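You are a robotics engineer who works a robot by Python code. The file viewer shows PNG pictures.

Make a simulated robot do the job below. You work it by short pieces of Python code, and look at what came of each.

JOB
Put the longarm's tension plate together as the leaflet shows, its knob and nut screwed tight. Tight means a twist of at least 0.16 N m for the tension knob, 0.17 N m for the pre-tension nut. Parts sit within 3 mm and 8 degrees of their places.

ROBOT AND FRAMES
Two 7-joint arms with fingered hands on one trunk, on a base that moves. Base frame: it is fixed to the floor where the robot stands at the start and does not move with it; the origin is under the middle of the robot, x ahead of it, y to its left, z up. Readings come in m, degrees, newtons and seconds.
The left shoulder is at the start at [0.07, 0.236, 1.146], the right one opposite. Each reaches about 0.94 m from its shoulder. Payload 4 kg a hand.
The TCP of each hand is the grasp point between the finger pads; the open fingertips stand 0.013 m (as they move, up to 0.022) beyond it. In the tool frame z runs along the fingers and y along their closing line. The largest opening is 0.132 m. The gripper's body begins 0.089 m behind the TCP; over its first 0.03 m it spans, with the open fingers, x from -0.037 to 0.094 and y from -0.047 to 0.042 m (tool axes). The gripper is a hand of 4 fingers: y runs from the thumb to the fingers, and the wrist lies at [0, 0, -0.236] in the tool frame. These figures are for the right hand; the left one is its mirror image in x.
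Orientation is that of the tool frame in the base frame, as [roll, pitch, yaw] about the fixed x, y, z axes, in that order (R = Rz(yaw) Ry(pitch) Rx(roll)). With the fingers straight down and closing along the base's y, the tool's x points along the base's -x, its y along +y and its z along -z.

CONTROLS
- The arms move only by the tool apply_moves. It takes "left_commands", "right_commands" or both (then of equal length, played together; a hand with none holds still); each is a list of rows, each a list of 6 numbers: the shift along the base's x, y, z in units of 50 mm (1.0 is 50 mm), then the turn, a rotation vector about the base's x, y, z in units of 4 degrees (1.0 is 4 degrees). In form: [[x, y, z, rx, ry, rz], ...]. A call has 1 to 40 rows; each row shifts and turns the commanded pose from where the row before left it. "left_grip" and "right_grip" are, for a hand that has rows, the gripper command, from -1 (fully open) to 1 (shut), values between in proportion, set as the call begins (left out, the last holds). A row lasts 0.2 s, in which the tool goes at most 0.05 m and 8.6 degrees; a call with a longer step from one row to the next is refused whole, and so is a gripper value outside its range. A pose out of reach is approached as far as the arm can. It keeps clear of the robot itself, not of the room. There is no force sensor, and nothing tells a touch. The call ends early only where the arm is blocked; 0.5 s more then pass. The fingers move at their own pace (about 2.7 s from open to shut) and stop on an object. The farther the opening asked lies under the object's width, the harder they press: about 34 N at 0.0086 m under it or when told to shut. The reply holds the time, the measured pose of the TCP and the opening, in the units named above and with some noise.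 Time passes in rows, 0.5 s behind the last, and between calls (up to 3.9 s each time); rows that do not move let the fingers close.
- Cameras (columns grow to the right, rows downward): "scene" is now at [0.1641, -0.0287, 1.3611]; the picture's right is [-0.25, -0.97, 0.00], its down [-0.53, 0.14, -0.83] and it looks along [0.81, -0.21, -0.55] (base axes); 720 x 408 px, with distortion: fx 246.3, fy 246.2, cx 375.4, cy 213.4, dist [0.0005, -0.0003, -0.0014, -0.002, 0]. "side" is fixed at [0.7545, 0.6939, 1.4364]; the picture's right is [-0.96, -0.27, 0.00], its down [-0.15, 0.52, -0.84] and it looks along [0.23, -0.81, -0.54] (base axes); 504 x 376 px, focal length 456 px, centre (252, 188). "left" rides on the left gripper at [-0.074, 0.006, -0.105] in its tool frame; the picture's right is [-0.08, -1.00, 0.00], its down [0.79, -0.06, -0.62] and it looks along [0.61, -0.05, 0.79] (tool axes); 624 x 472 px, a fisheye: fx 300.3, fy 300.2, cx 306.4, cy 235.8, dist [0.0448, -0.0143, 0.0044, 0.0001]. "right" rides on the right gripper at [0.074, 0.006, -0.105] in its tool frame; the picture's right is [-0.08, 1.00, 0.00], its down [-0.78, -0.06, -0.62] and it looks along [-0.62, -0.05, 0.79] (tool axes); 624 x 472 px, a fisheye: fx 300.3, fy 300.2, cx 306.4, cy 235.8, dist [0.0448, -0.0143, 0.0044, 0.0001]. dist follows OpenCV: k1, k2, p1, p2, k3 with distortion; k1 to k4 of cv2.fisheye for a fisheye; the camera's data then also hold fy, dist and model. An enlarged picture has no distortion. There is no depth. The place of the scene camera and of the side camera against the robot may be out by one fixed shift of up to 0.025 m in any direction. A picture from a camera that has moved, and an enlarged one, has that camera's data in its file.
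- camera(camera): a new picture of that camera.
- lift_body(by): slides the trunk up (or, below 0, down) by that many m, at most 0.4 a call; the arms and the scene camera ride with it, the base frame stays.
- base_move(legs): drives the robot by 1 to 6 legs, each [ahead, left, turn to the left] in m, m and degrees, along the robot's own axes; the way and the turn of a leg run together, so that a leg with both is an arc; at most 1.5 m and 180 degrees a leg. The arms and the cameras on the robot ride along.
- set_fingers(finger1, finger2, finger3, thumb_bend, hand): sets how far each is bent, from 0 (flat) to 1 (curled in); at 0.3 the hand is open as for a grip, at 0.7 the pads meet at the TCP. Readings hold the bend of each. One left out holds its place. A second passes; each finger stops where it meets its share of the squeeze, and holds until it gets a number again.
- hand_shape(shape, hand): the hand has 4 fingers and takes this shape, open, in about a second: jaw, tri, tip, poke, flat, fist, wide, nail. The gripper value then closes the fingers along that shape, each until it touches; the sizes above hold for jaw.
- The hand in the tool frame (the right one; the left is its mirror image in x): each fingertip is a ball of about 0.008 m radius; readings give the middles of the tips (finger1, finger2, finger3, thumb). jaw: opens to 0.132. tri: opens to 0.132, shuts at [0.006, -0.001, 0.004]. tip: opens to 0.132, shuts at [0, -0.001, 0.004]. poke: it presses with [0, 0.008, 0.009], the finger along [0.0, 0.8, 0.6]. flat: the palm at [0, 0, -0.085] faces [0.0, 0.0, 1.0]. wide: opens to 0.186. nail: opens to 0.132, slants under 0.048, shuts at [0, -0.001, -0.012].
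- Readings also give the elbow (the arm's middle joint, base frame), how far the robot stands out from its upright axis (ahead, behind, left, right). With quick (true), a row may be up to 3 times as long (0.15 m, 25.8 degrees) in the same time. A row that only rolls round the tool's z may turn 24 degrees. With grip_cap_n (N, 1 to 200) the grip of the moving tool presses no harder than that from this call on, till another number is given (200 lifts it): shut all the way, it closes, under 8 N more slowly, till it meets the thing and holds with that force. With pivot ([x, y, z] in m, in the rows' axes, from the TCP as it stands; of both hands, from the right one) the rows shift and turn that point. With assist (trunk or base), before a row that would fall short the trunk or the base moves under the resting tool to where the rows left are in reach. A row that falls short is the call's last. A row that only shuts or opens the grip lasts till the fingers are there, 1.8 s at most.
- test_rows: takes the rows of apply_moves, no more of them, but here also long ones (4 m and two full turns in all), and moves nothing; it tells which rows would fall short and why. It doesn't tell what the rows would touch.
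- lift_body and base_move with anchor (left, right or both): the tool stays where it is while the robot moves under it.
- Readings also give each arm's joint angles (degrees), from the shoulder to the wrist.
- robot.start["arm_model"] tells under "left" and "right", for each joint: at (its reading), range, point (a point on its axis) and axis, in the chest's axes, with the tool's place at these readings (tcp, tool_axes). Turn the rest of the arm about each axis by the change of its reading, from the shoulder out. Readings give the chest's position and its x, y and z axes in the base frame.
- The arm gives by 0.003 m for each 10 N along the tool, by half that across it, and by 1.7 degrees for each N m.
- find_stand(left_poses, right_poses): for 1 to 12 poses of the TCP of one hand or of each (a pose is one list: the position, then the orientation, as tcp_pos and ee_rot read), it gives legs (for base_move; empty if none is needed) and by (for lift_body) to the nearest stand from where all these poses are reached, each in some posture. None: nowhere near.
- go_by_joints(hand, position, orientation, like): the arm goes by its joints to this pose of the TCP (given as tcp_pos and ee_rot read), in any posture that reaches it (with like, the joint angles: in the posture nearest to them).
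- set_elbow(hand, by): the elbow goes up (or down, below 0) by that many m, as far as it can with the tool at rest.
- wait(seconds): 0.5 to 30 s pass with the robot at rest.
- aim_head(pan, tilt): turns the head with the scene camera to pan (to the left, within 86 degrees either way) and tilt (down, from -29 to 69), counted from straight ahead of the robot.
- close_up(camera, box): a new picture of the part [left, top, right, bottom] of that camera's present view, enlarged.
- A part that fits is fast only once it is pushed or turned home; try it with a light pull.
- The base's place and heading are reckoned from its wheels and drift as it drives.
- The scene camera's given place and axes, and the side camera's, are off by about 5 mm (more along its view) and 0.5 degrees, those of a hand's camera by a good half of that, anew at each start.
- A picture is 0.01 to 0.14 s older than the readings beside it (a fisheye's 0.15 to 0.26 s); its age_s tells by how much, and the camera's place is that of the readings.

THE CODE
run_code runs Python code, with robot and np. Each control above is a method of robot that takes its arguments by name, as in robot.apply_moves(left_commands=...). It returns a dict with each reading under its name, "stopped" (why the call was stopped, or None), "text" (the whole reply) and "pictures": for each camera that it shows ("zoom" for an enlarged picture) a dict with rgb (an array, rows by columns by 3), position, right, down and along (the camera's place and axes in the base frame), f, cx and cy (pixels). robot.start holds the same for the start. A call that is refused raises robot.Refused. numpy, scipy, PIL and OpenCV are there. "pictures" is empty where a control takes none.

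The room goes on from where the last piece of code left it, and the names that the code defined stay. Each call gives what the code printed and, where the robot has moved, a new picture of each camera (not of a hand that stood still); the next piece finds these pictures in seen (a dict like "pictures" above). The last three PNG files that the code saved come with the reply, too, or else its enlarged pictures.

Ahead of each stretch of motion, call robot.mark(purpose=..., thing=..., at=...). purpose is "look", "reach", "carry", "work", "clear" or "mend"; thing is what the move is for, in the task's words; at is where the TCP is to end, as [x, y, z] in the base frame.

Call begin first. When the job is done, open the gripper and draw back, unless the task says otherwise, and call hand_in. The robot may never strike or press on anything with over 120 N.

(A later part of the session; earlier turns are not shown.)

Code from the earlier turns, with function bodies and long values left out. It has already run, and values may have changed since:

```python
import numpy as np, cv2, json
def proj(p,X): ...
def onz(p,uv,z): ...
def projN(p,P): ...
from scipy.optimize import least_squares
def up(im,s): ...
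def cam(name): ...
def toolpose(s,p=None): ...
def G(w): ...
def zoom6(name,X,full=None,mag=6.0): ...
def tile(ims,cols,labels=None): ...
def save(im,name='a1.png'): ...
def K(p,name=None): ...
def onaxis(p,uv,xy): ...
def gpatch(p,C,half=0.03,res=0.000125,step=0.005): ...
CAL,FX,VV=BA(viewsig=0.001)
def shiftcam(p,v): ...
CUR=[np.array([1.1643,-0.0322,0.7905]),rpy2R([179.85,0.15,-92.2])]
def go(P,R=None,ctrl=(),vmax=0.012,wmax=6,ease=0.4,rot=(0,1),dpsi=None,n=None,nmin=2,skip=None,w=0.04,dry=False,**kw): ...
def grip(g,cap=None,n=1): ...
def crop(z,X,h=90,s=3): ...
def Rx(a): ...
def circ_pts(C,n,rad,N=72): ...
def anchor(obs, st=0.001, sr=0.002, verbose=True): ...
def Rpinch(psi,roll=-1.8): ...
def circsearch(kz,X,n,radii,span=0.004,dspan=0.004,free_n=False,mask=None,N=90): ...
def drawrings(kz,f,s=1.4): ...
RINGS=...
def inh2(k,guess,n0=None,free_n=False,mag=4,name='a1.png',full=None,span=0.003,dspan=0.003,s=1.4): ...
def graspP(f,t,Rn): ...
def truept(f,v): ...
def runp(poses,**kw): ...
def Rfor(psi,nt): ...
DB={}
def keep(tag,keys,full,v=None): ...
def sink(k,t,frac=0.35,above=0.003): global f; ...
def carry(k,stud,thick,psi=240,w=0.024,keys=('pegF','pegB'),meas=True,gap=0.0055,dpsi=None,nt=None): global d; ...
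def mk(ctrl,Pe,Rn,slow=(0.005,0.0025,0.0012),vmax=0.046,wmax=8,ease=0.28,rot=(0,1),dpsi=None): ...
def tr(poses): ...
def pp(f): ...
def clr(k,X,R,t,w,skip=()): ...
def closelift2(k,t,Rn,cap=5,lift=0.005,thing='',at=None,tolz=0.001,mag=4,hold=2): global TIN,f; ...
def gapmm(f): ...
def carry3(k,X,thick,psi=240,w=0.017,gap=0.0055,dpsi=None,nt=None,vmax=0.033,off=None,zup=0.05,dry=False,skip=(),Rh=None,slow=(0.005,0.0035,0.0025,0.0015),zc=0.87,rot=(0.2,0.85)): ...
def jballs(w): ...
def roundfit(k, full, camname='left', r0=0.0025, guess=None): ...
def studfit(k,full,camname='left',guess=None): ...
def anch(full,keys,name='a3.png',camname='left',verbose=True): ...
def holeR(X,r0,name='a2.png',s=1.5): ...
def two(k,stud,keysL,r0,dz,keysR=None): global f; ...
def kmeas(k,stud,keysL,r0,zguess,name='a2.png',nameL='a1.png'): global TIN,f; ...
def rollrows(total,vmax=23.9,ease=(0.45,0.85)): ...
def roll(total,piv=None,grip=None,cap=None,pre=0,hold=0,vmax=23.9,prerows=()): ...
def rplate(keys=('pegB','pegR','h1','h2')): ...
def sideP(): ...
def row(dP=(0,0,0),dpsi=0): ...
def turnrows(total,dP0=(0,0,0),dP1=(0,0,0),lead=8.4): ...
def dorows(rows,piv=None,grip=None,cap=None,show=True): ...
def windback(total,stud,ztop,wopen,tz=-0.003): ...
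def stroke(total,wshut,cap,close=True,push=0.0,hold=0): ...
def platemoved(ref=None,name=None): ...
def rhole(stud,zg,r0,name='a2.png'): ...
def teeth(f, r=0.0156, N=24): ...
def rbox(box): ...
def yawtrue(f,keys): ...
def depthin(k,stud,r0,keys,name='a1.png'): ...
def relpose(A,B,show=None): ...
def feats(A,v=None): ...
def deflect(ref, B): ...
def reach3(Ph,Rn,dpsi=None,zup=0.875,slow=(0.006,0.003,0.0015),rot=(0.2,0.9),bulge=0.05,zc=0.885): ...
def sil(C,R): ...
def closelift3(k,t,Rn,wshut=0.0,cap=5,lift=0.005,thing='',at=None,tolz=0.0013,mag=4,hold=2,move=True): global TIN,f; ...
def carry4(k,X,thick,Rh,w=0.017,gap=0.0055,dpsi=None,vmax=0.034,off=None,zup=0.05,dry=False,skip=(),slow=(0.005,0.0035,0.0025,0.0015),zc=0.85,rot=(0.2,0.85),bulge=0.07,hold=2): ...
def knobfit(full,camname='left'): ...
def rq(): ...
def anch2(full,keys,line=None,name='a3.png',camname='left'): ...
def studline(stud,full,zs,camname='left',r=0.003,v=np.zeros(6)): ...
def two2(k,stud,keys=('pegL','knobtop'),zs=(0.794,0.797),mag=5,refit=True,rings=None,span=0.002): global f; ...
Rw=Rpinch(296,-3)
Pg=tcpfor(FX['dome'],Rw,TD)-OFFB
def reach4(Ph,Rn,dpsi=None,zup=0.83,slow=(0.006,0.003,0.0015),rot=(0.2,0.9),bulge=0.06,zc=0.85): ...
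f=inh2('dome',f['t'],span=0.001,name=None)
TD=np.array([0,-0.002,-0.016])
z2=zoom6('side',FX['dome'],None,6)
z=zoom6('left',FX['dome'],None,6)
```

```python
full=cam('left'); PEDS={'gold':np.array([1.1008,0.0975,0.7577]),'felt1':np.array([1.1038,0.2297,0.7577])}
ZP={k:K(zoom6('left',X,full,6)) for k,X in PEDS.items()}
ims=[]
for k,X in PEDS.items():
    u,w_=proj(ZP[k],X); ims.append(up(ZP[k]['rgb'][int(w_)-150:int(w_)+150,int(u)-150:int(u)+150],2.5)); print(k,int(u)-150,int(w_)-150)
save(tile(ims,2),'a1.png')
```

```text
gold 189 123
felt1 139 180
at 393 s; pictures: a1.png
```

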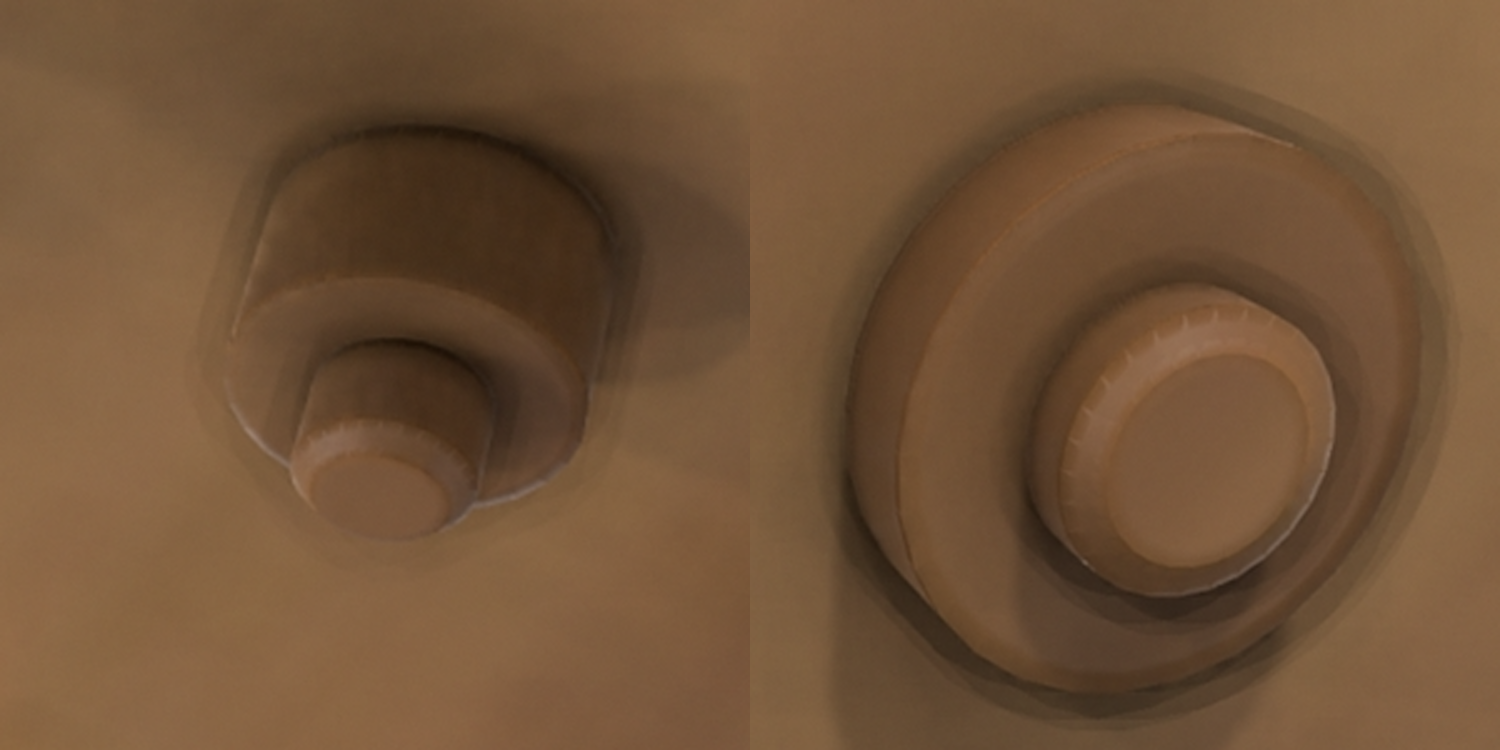

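```python
ug=np.array([378,497])/2.5+[189,123]; uf=np.array([458,459])/2.5+[139,180]
kd=K(z); ud=np.array([488,451])/1.5
for zp in (0.7627,):
    v=anchor([(ZP['gold'],ug,np.r_[PEDS['gold'][:2],zp],0.0001),(ZP['felt1'],uf,np.r_[PEDS['felt1'][:2],zp],0.0001)],st=0.003,sr=0.0015)
    Xm=0.5*(PEDS['gold']+PEDS['felt1']); print('dome pin z on axis',onaxis(shiftcam(kd,v),ud,Xm),onz(shiftcam(kd,v),ud,zp),Xm)
kg=shiftcam(ZP['gold'],v)
def silk(k,C,R):
    uv=(projN(k,circ_pts(C,np.array([0,0,1.]),R,360))[0]-[189,123])*2.5; return uv[:,0].min(),uv[:,0].max(),uv[:,1].min(),uv[:,1].max()
def res(x):
    a=silk(kg,np.r_[PEDS['gold'][:2],x[0]],x[2]); b=silk(kg,np.r_[PEDS['gold'][:2],x[1]-0.0004],x[2]); c=silk(kg,np.r_[PEDS['gold'][:2],x[1]],x[3])
    return [a[2]-125,a[1]-615,b[2]-278,b[0]-225,b[1]-588,c[2]-338,c[1]-497]
s=least_squares(res,[0.7497,0.7577,0.007,0.0035],x_scale=1e-3); print('board z, pedestal z, R, r',s.x,s.fun.round(1))
kzf=shiftcam(f['kz'],v); print('TCP true',f['P']+v[:3],'cmd',CUR[0])
for k in [('domehover','dome'),('goldgrip','dome')]:
    kk=DB[k]; a=circsearch(kk,FX['dome'],[0,0,1],RINGS['dome'],span=0.003,dspan=0.004); print(k,a['C'],kk['position'])
```

```text
anchor [-1.64  0.47 -0.08] [-0.03  0.    0.09] res [0.5 0.5]
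dome pin z on axis (np.float64(0.7629771914368582), np.float64(0.00014971884470004834)) [1.1023 0.1633 0.7627] [1.1023 0.1636 0.7577]
board z, pedestal z, R, r [0.7498 0.7581 0.0072 0.0038] [ 0.4  2.1 -2.6  0.4 -3.   2.4  1.6]
TCP true [1.1002 0.1638 0.7543] cmd [1.1    0.1645 0.755 ]
('domehover', 'dome') [1.1028 0.1633 0.7656] [1.0681 0.2283 0.8699]
('goldgrip', 'dome') [1.1035 0.1636 0.763 ] [1.1595 0.1416 0.8535]
at 393 s; pictures: none, as the robot has not moved
```

```python
FX['dome']=np.array([1.1023,0.1635,0.7625]); RINGS['dome']=[(0.0034,0,0.6),(0.0153,-0.0036,1)]
robot.mark(purpose='mend',thing='domed disc',at=[1.1,0.164,0.746])
r=grip(G(0.039),n=1)
f=inh2('dome',[0,-0.002,-0.008],span=0.003)
TD=np.array([0,-0.0015,-0.0168]); Rw=Rpinch(296,-1.5); Pn=graspP(f,TD,Rw); print(Pn,CUR[0])
Pn[2]=0.7468
r=go(Pn,Rw,ctrl=[np.r_[Pn[:2],CUR[0][2]-0.002]],vmax=0.004,hold=2)
f=inh2('dome',TD,span=0.002,mag=5); print(pp(f))
z2=zoom6('side',FX['dome'],None,6); save(crop(z2,FX['dome'],120,3),'a2.png')
```

```text
t 394.2 stopped None w 0.0388 tips [-0.0001, 0.0282, -0.0106] [-0.0004, -0.0282, -0.0125] [1.1013, 0.1631, 0.7554] [177.4, 0.0, -63.9]
dome in tool [ 0.0009 -0.0009 -0.0082] tilt deg (x,y) [-0.1  2.7] world n [0. 0.] C [1.1027 0.1635 0.7629] score 1.2
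[1.0998 0.1634 0.7464] [1.1    0.1645 0.755 ]
rows 6 t 395.6 stopped None P [1.1011 0.1629 0.7481] err mm [ 1.26 -0.55  1.31] rpy [178.59  -0.02 -63.96] w 0.0389 tips [-0.0001, 0.0282, -0.0106] [-0.0004, -0.0282, -0.0125] q [100.8, 69.6, -126.1, 65.9, -68.4, 14.6, -51.9]
dome in tool [ 0.0002 -0.0011 -0.0156] tilt deg (x,y) [0.  1.4] world n [0. 0.] C [1.1024 0.1634 0.7637] score 1.09
9.798711894397302
at 396 s; pictures: scene, left, side, a1.png, a2.png
```

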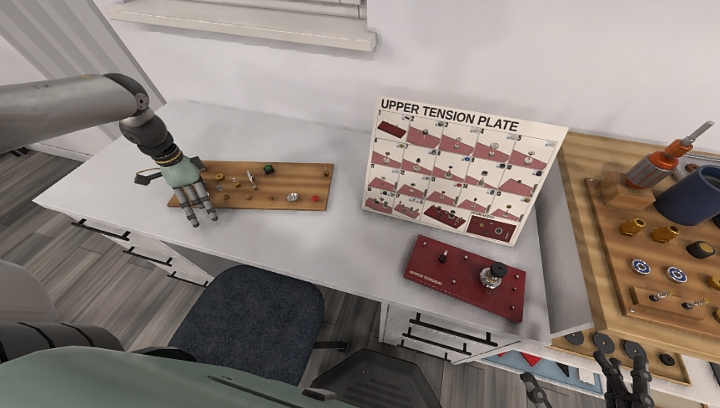

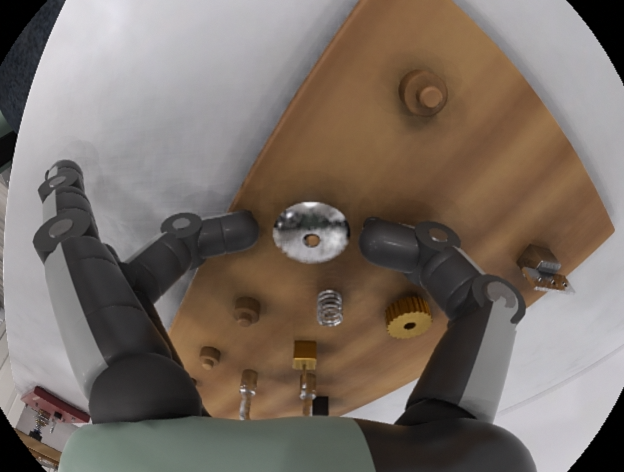

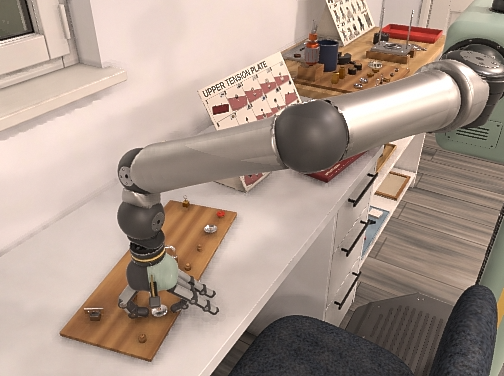

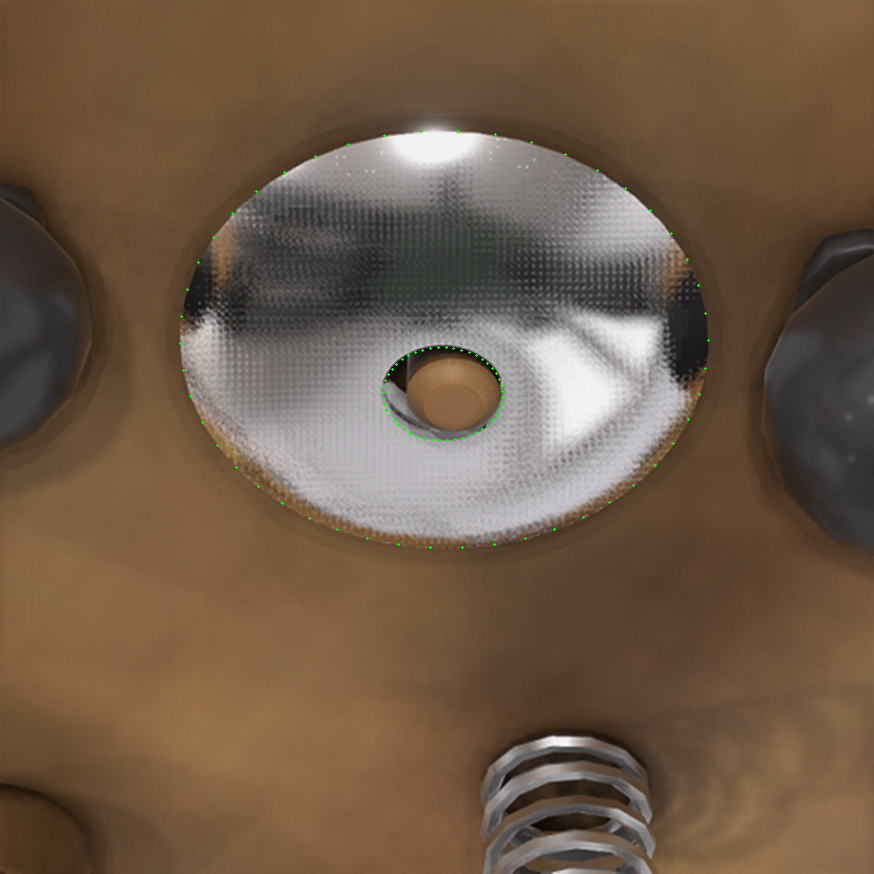

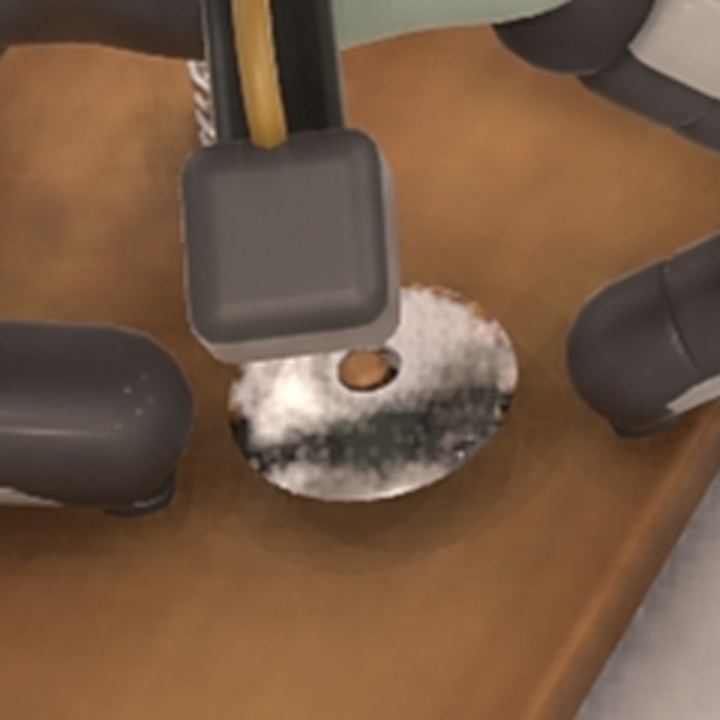

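```python
r=go(CUR[0]+[0,0,-0.0004],Rpinch(296,-1.0),nmin=1)
r=grip(G(0.016),cap=5,n=1); print(r['left_fingertips'])
f=inh2('dome',TD,free_n=True,span=0.002,mag=5,name='a3.png',s=1.2); print(pp(f))
z2=zoom6('side',FX['dome'],None,6); c1=crop(z2,FX['dome'],100,3)
r=go(CUR[0]+[0,0,0.004],nmin=2,hold=2)
f=inh2('dome',f['t'],n0=f['nt'],free_n=True,span=0.003,mag=5); print(pp(f))
z2=zoom6('side',FX['dome'],None,6); save(tile([c1,crop(z2,FX['dome'],100,3)],2),'a2.png')
```

```text
rows 1 t 396.1 stopped None P [1.1008 0.1624 0.7466] err mm [ 0.95 -1.02  0.18] rpy [179.23   0.12 -63.83] w 0.0389 tips [-0.0001, 0.0282, -0.0106] [-0.0004, -0.0282, -0.0125] q [101.0, 70.1, -126.0, 67.0, -68.2, 13.5, -51.3]
t 397.2 stopped None w 0.0269 tips [0.0002, 0.0199, -0.0123] [0.0002, -0.0235, -0.0129] [1.1006, 0.1623, 0.7464] [179.2, 0.1, -63.9]
[[-0.023, 0.0938, -0.005], [0.0002, 0.0199, -0.0123], [0.0231, 0.0938, -0.0036], [0.0002, -0.0235, -0.0129]]
dome in tool [ 0.0002 -0.0016 -0.0162] tilt deg (x,y) [ 1.6 -3.9] world n [5.  0.5] C [1.1026 0.1633 0.7623] score 1.06
10.22754773283726
rows 4 t 398.2 stopped None P [1.1011 0.1621 0.7489] err mm [ 1.29 -1.33 -1.48] rpy [179.27   0.16 -63.99] w 0.0243 tips [0.0002, 0.0198, -0.0107] [0.0003, -0.023, -0.012] q [101.4, 70.2, -125.9, 67.0, -68.6, 13.5, -51.6]
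dome in tool [ 0.0007 -0.0016 -0.0144] tilt deg (x,y) [ 1.  -3.3] world n [4.1 0.7] C [1.103  0.1622 0.7634] score 1.05
9.491271454890587
at 398 s; pictures: scene, left, side, a3.png, a1.png, a2.png
```

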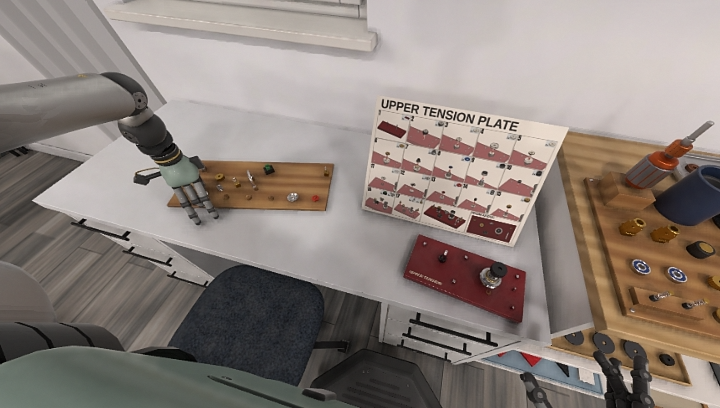

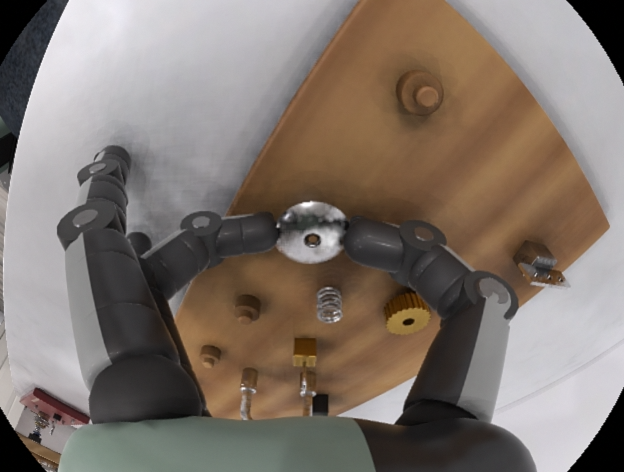

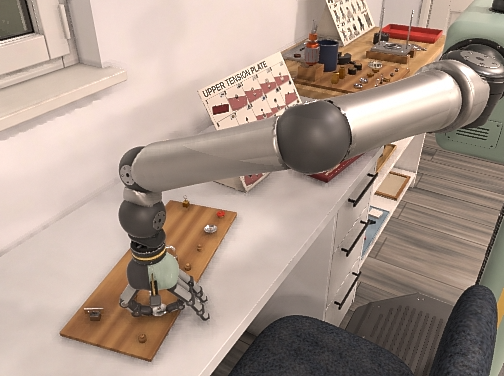

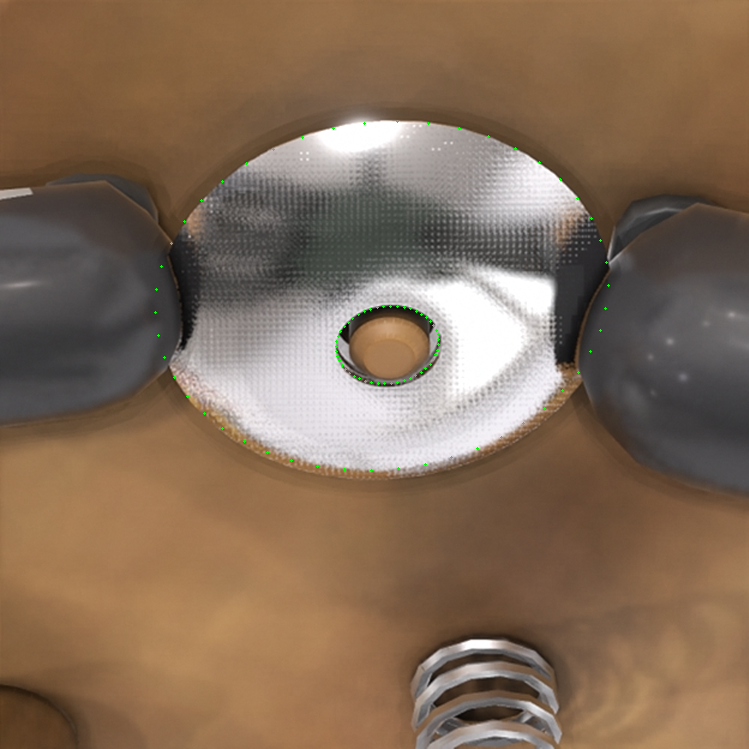

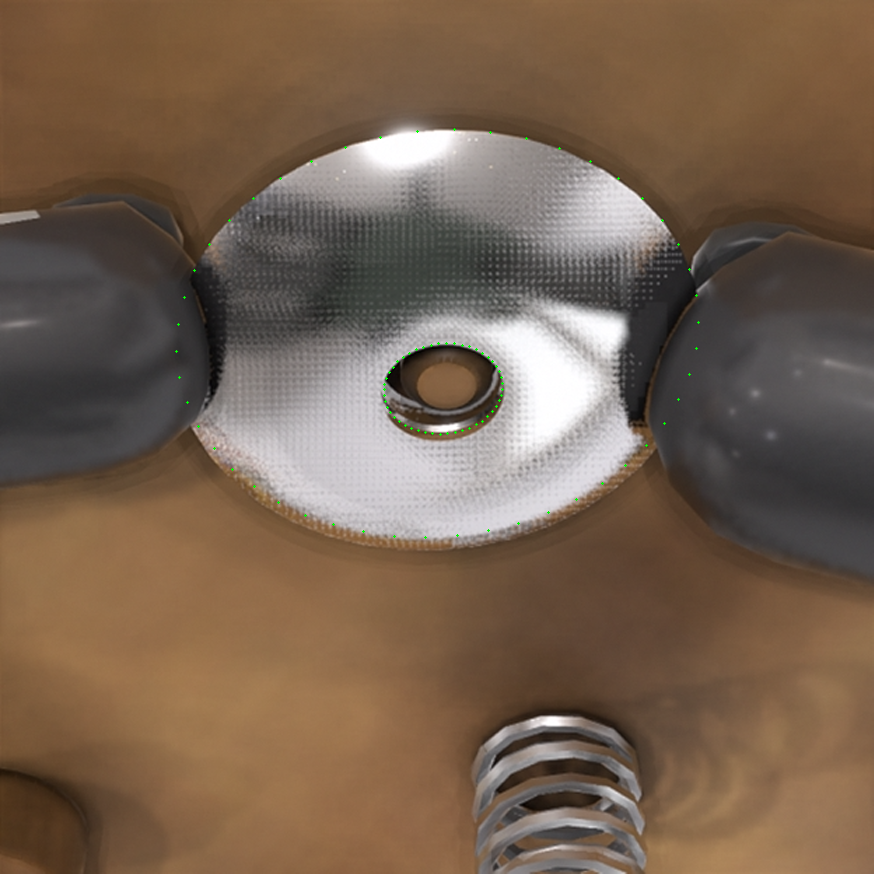

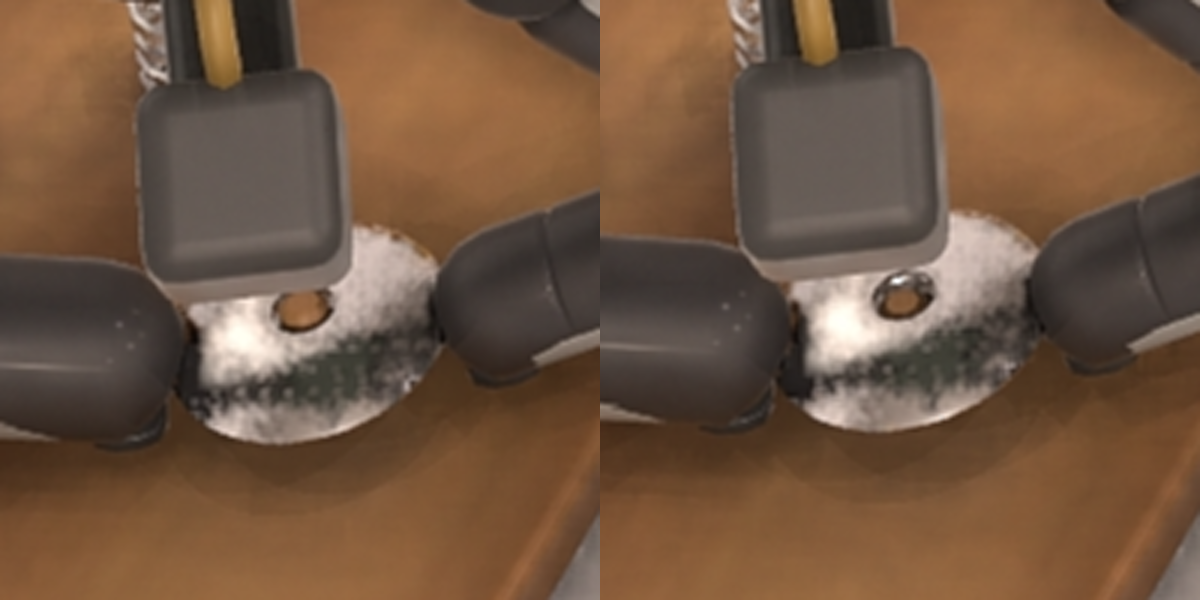

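```python
BOXL=[262,180,366,284]
def lbox(): return robot.close_up(camera='left',box=BOXL)['pictures']['zoom']['rgb']
L0=lbox()
Rn=CUR[1]@Rx(3.3); Xd=CUR[0]+CUR[1]@np.array([0.0003,-0.0016,-0.0135]); Pn=Xd-Rn@np.array([0.0003,-0.0016,-0.0135])+[0,0,0.0015]
r=go(Pn,Rn,nmin=3,hold=2); print(r['left_fingertips'])
f=inh2('dome',f['t'],n0=f['nt'],free_n=True,span=0.003,mag=5); print(pp(f)); L1=lbox()
save(tile([L0,L1],2),'a2.png'); save(up(np.dstack([L0[...,1],L1[...,1],L1[...,1]]),1.5),'a3.png')
```

```text
rows 5 t 399.6 stopped None P [1.1025 0.162  0.7518] err mm [ 2.01 -1.77 -0.01] rpy [-177.68   -0.06  -63.98] w 0.0158 tips [-0.0005, 0.0166, -0.0111] [0.0004, -0.0179, -0.0125] q [102.6, 73.2, -125.1, 71.8, -67.1, 8.9, -49.8]
[[-0.0233, 0.1022, -0.0115], [-0.0005, 0.0166, -0.0111], [0.0219, 0.1008, -0.0113], [0.0004, -0.0179, -0.0125]]
dome in tool [ 0.0059 -0.0018 -0.0148] tilt deg (x,y) [ -0.9 -15.5] world n [11.5  6.7] C [1.1062 0.1572 0.7666] score 0.49
13.875562316191186
at 400 s; pictures: scene, left, side, a1.png, a2.png, a3.png
```

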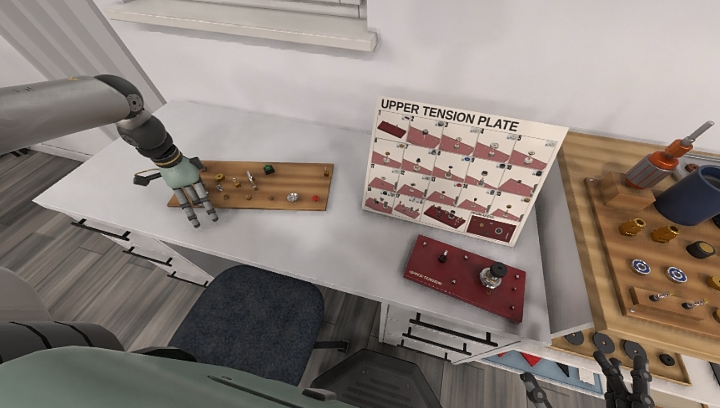

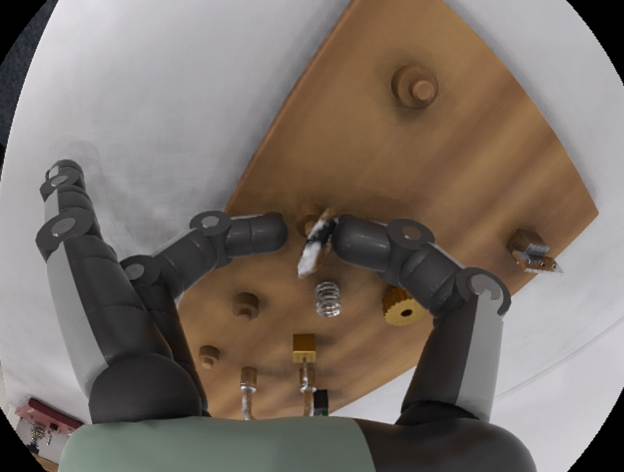

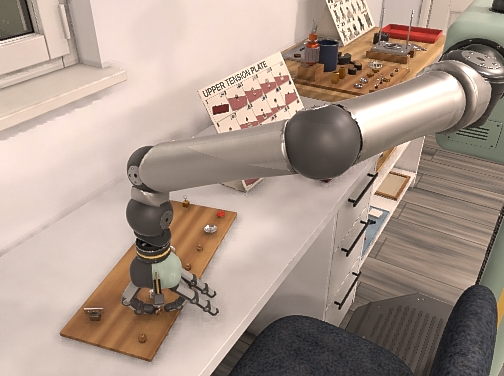

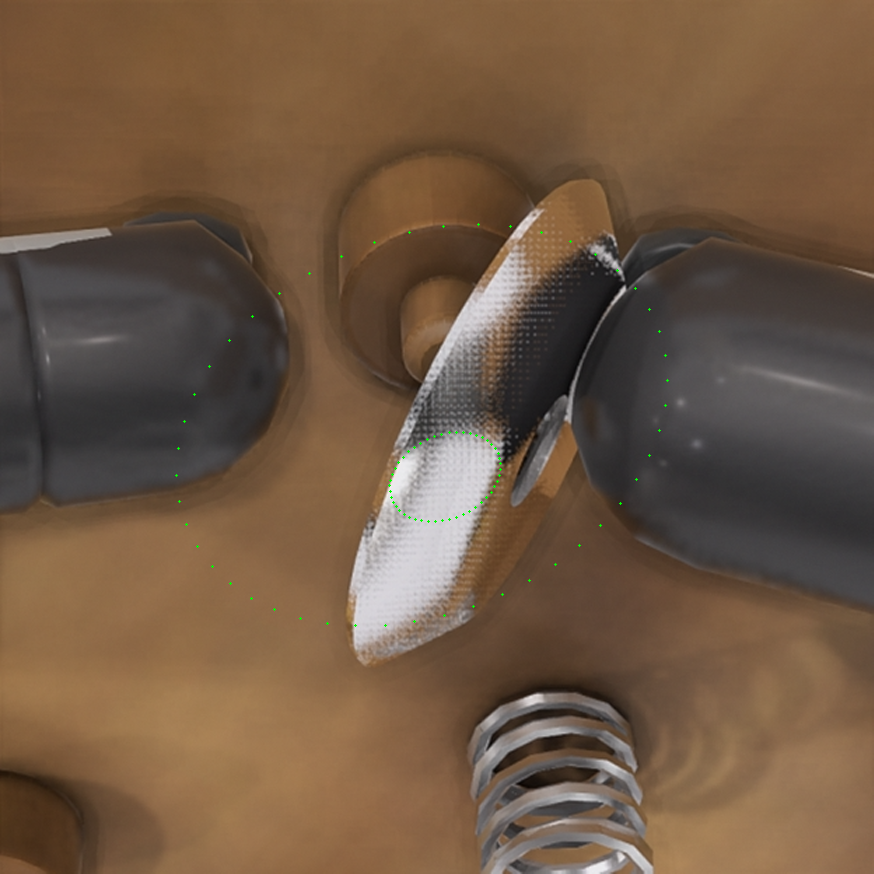

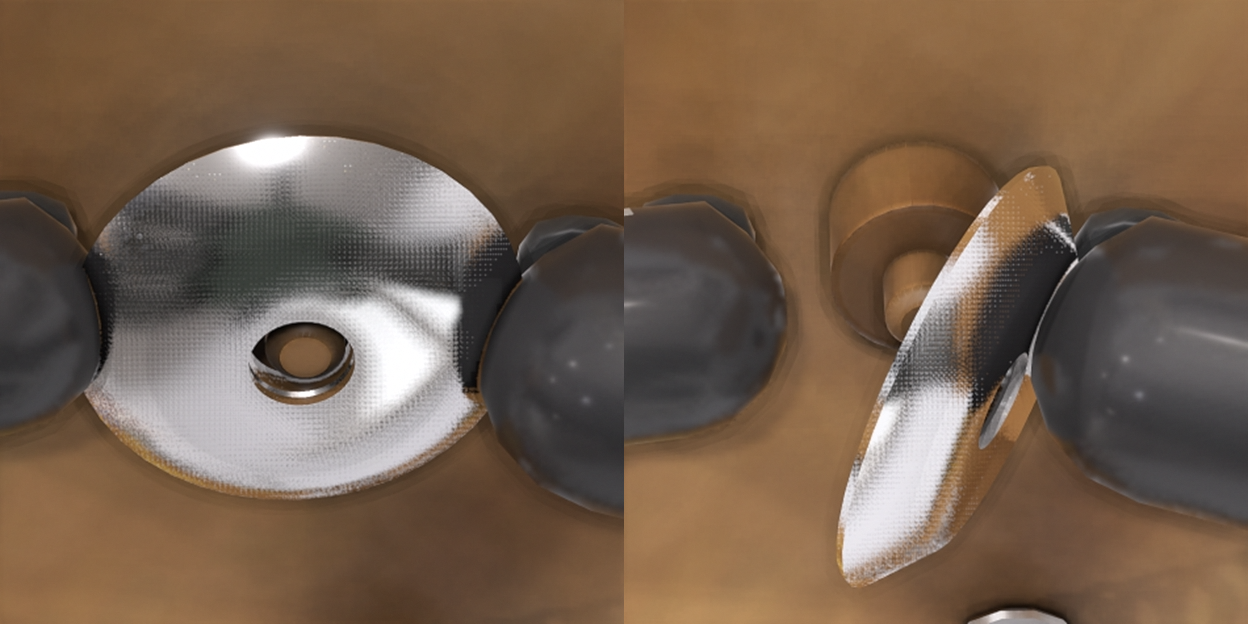

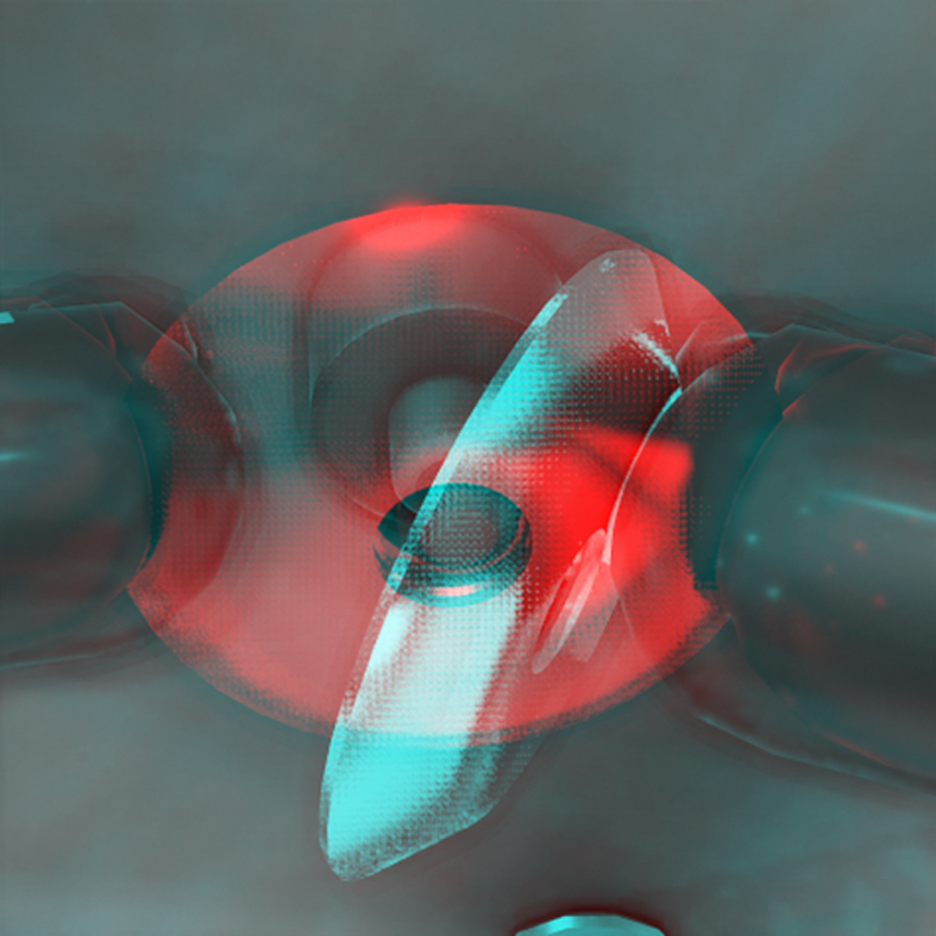

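```python
Xg=FX['dome']+[0.005,-0.003,0.0]
zs_=zoom6('side',Xg,None,6); zr=zoom6('right',Xg,None,6); save(crop(zs_,Xg,100,4),'a1.png'); save(crop(zr,Xg,60,7),'a2.png')
full=cam('left'); kz=K(zoom6('left',Xg,full,5)); Pt,Rt=toolpose('left',full)
best=[]
for tilt in (55,65,75):
    for yaw in (-25,-10,5,20):
        nt=np.array([np.sin(np.radians(tilt))*np.sin(np.radians(yaw)),-np.sin(np.radians(tilt))*np.cos(np.radians(yaw)),-np.cos(np.radians(tilt))])
        X0=onz(kz,np.array([540,452])/1.4,0.765)
        X0=Pt+Rt@np.array([0.004,-0.008,-0.013])
        ff=circsearch(kz,X0,Rt@nt,[(0.0034,0,0.7),(0.0153,-0.0039,1)],span=0.003,dspan=0.006,free_n=True); best.append(ff)
best.sort(key=lambda f_:-f_['score'])
for ff in best[:4]: print(round(ff['score'],2),ff['C'],ff['n'],'tool',Rt.T@(ff['C']-Pt),Rt.T@ff['n'],'lowest',circ_pts(ff['C']-0.0045*ff['n'],ff['n'],0.0153)[:,2].min())
save(drawrings(kz,best[0]),'a3.png')
```

```text
1.0 [1.1094 0.162  0.7674] [0.8087 0.3085 0.5008] tool [ 0.003  -0.0069 -0.0155] [ 0.0781 -0.8817 -0.4654] lowest 0.7519465247945067
0.99 [1.1111 0.1608 0.7643] [0.7893 0.3001 0.5357] tool [ 0.0048 -0.0077 -0.0122] [ 0.0772 -0.8619 -0.5011] lowest 0.7489357756679335
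0.99 [1.1111 0.1608 0.7643] [0.7896 0.2999 0.5353] tool [ 0.0048 -0.0077 -0.0123] [ 0.0775 -0.8621 -0.5007] lowest 0.7489666724575632
0.91 [1.1128 0.1581 0.761 ] [0.7859 0.2896 0.5464] tool [ 0.008  -0.0079 -0.009 ] [ 0.0851 -0.8547 -0.5121] lowest 0.7457465638714812
at 400 s; pictures: a1.png, a2.png, a3.png
```

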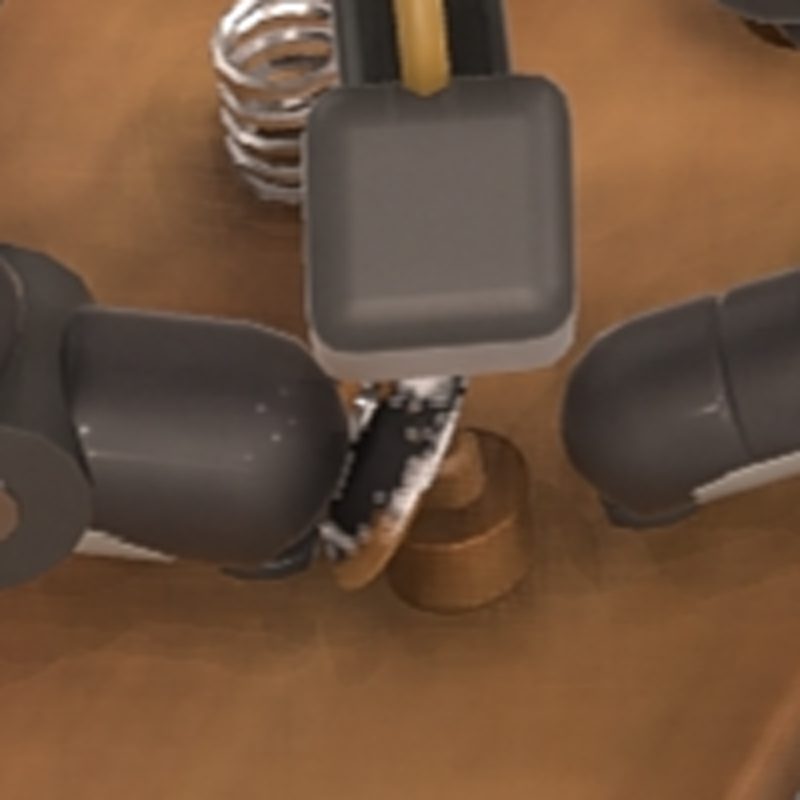

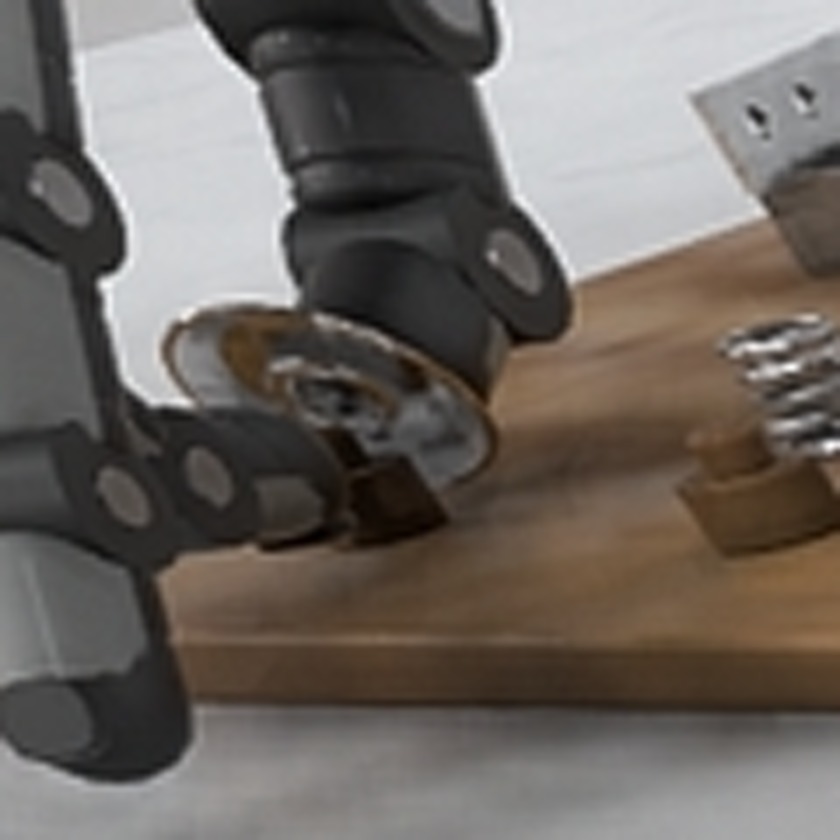

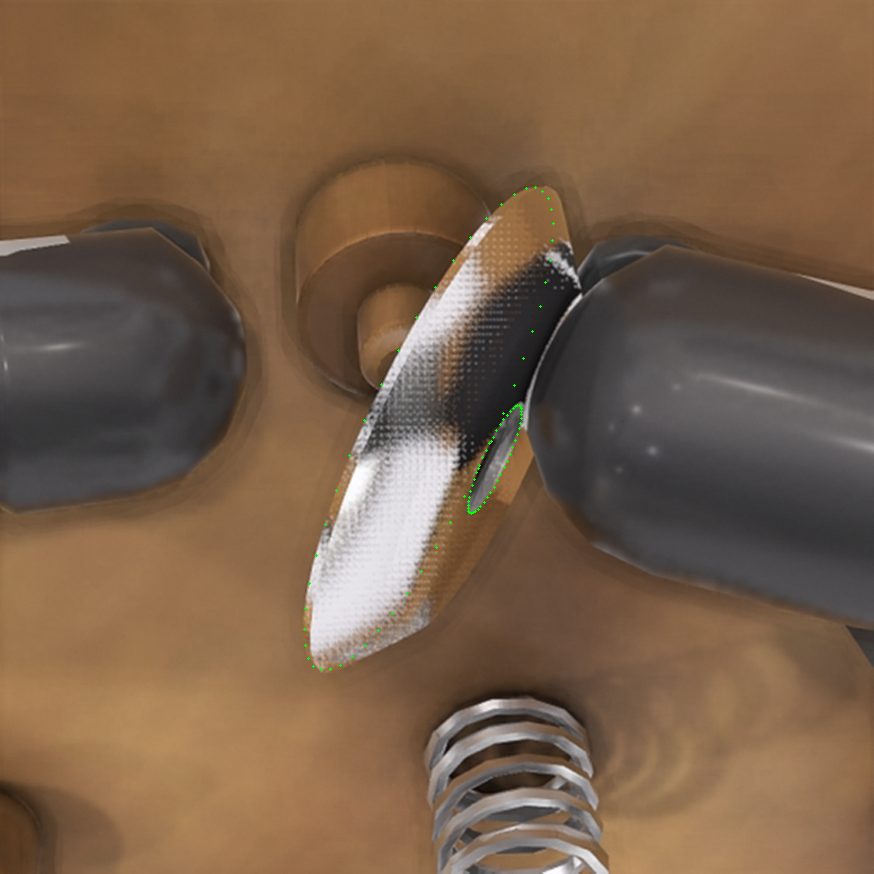

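```python
robot.mark(purpose='mend',thing='domed disc',at=[float(x) for x in CUR[0]])
r=grip(G(0.044),n=3)
full=cam('left'); kz=K(zoom6('left',Xg,full,3)); save(up(kz['rgb'],1.5),'a1.png')
zs_=zoom6('side',Xg,None,6); zr=zoom6('right',Xg,None,6); save(crop(zs_,Xg,120,3.5),'a2.png'); save(crop(zr,Xg,70,6),'a3.png')
```

```text
t 400.9 stopped None w 0.041 tips [0.0002, 0.0292, -0.0114] [-0.0005, -0.0319, -0.0118] [1.102, 0.1622, 0.751] [-177.6, 0.0, -63.9]
at 401 s; pictures: scene, left, side, a1.png, a2.png, a3.png
```

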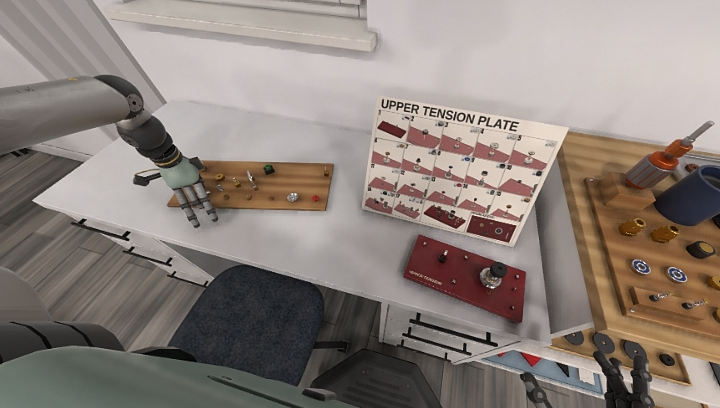

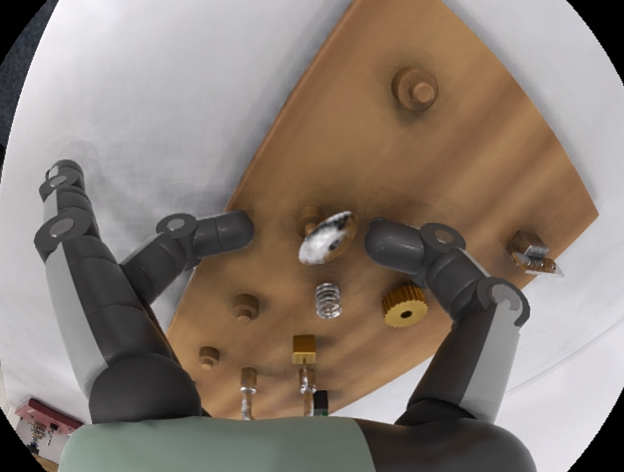

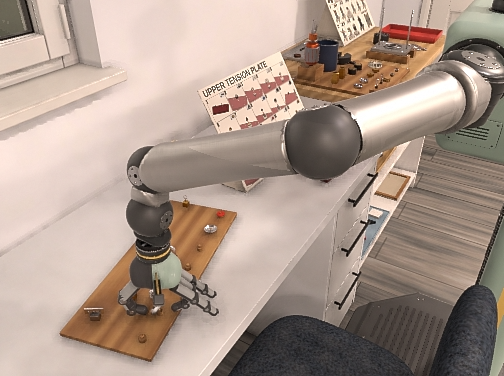

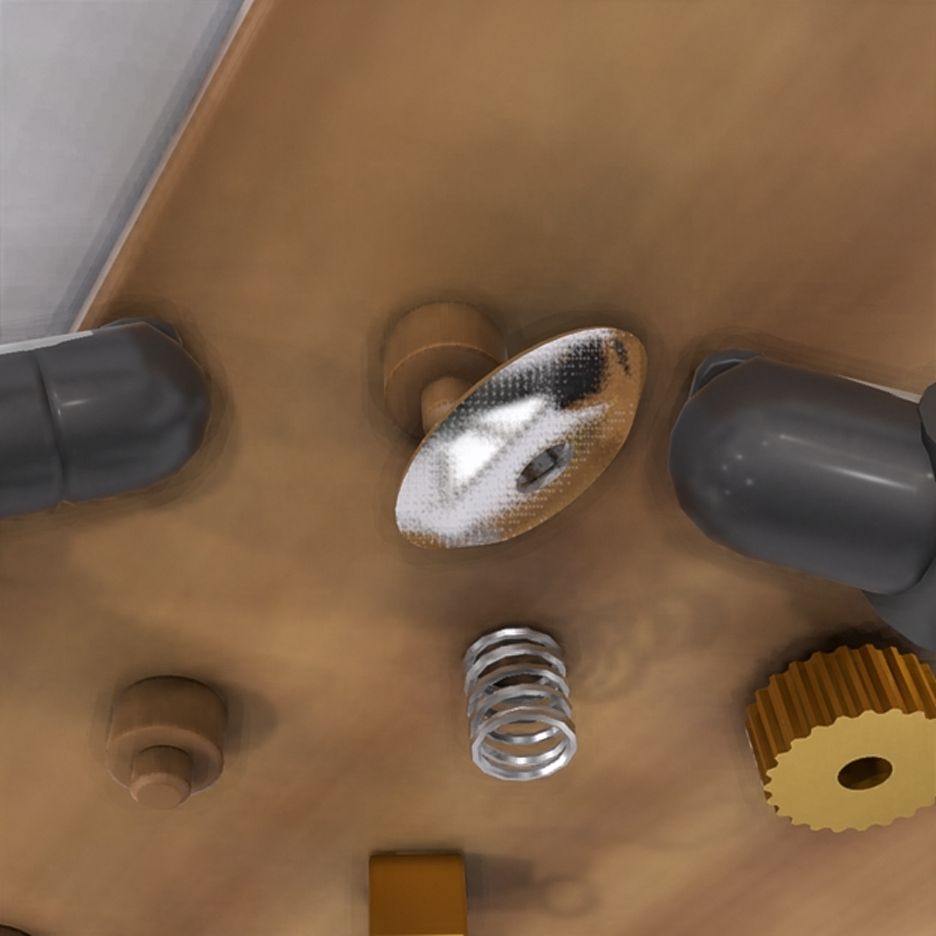

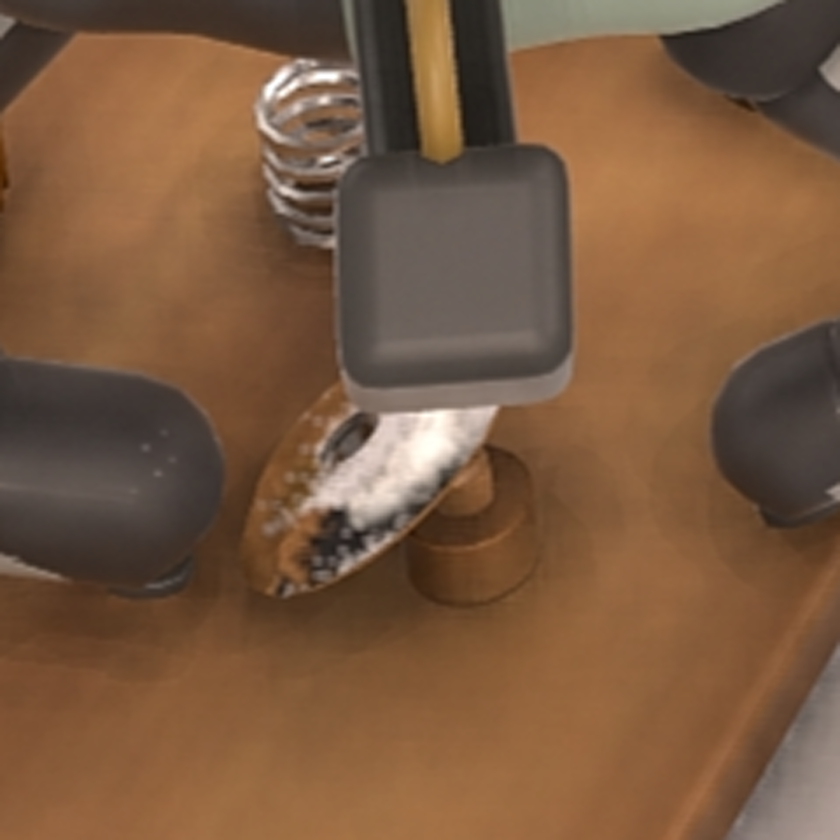

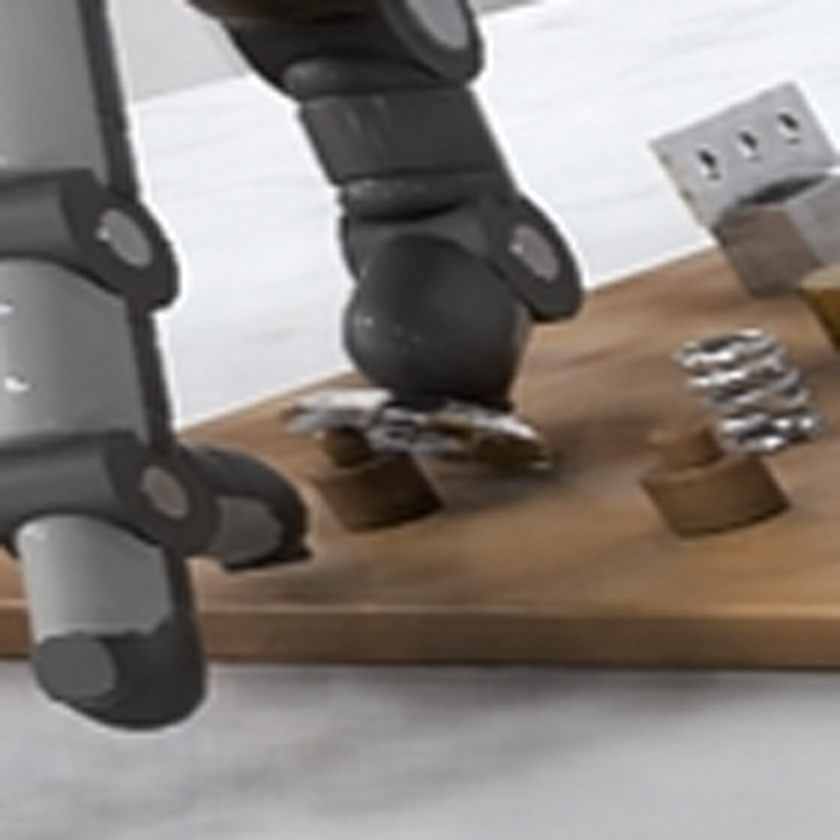

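```python
def fitdisc(kz,X0,ns,rings,span=0.004,dspan=0.005):
    best=[circsearch(kz,X0,n,rings,span=span,dspan=dspan,free_n=True) for n in ns]; best.sort(key=lambda f_:-f_['score']); return best
def nvec(tilt,az): t,a=np.radians([tilt,az]); return np.array([np.sin(t)*np.cos(a),np.sin(t)*np.sin(a),np.cos(t)])
full=cam('left'); Pt,Rt=toolpose('left',full); X0=onz(kz,np.array([545,467])/1.5,0.763); kz=K(zoom6('left',X0,full,4))
b=fitdisc(kz,X0,[nvec(t,a) for t in (35,45) for a in (-20,0,20)],[(0.0034,0,0.7),(0.0153,-0.0039,1)])
for ff in b[:3]: print(round(ff['score'],2),ff['C'],ff['n'],'tilt',np.degrees(np.arccos(ff['n'][2])).round(1),'az',np.degrees(np.arctan2(ff['n'][1],ff['n'][0])).round(1),'tool',Rt.T@(ff['C']-Pt),'lowest',circ_pts(ff['C']-0.0045*ff['n'],ff['n'],0.0153)[:,2].min())
save(drawrings(kz,b[0]),'a1.png'); print(Pt,CUR[0])
im=gpatch(K(dict(full,cam='left')),np.array([1.13,0.165,0.7497]),half=0.09,res=0.0002,step=0.01); save(im,'a2.png')
```

```text
1.05 [1.1161 0.1606 0.7603] [0.591  0.0123 0.8066] tilt 36.2 az 1.2 tool [ 0.0074 -0.0115 -0.0082] lowest 0.7476585092623629
1.05 [1.1161 0.1606 0.7603] [0.5918 0.012  0.806 ] tilt 36.3 az 1.2 tool [ 0.0074 -0.0115 -0.0082] lowest 0.7476256035075323
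1.02 [1.1164 0.1596 0.7592] [0.6162 0.0377 0.7867] tilt 38.1 az 3.5 tool [ 0.0084 -0.0113 -0.0071] lowest 0.7462359833924364
[1.1029 0.1623 0.7517] [1.1005 0.1638 0.7518]
at 401 s; pictures: a1.png, a2.png
```

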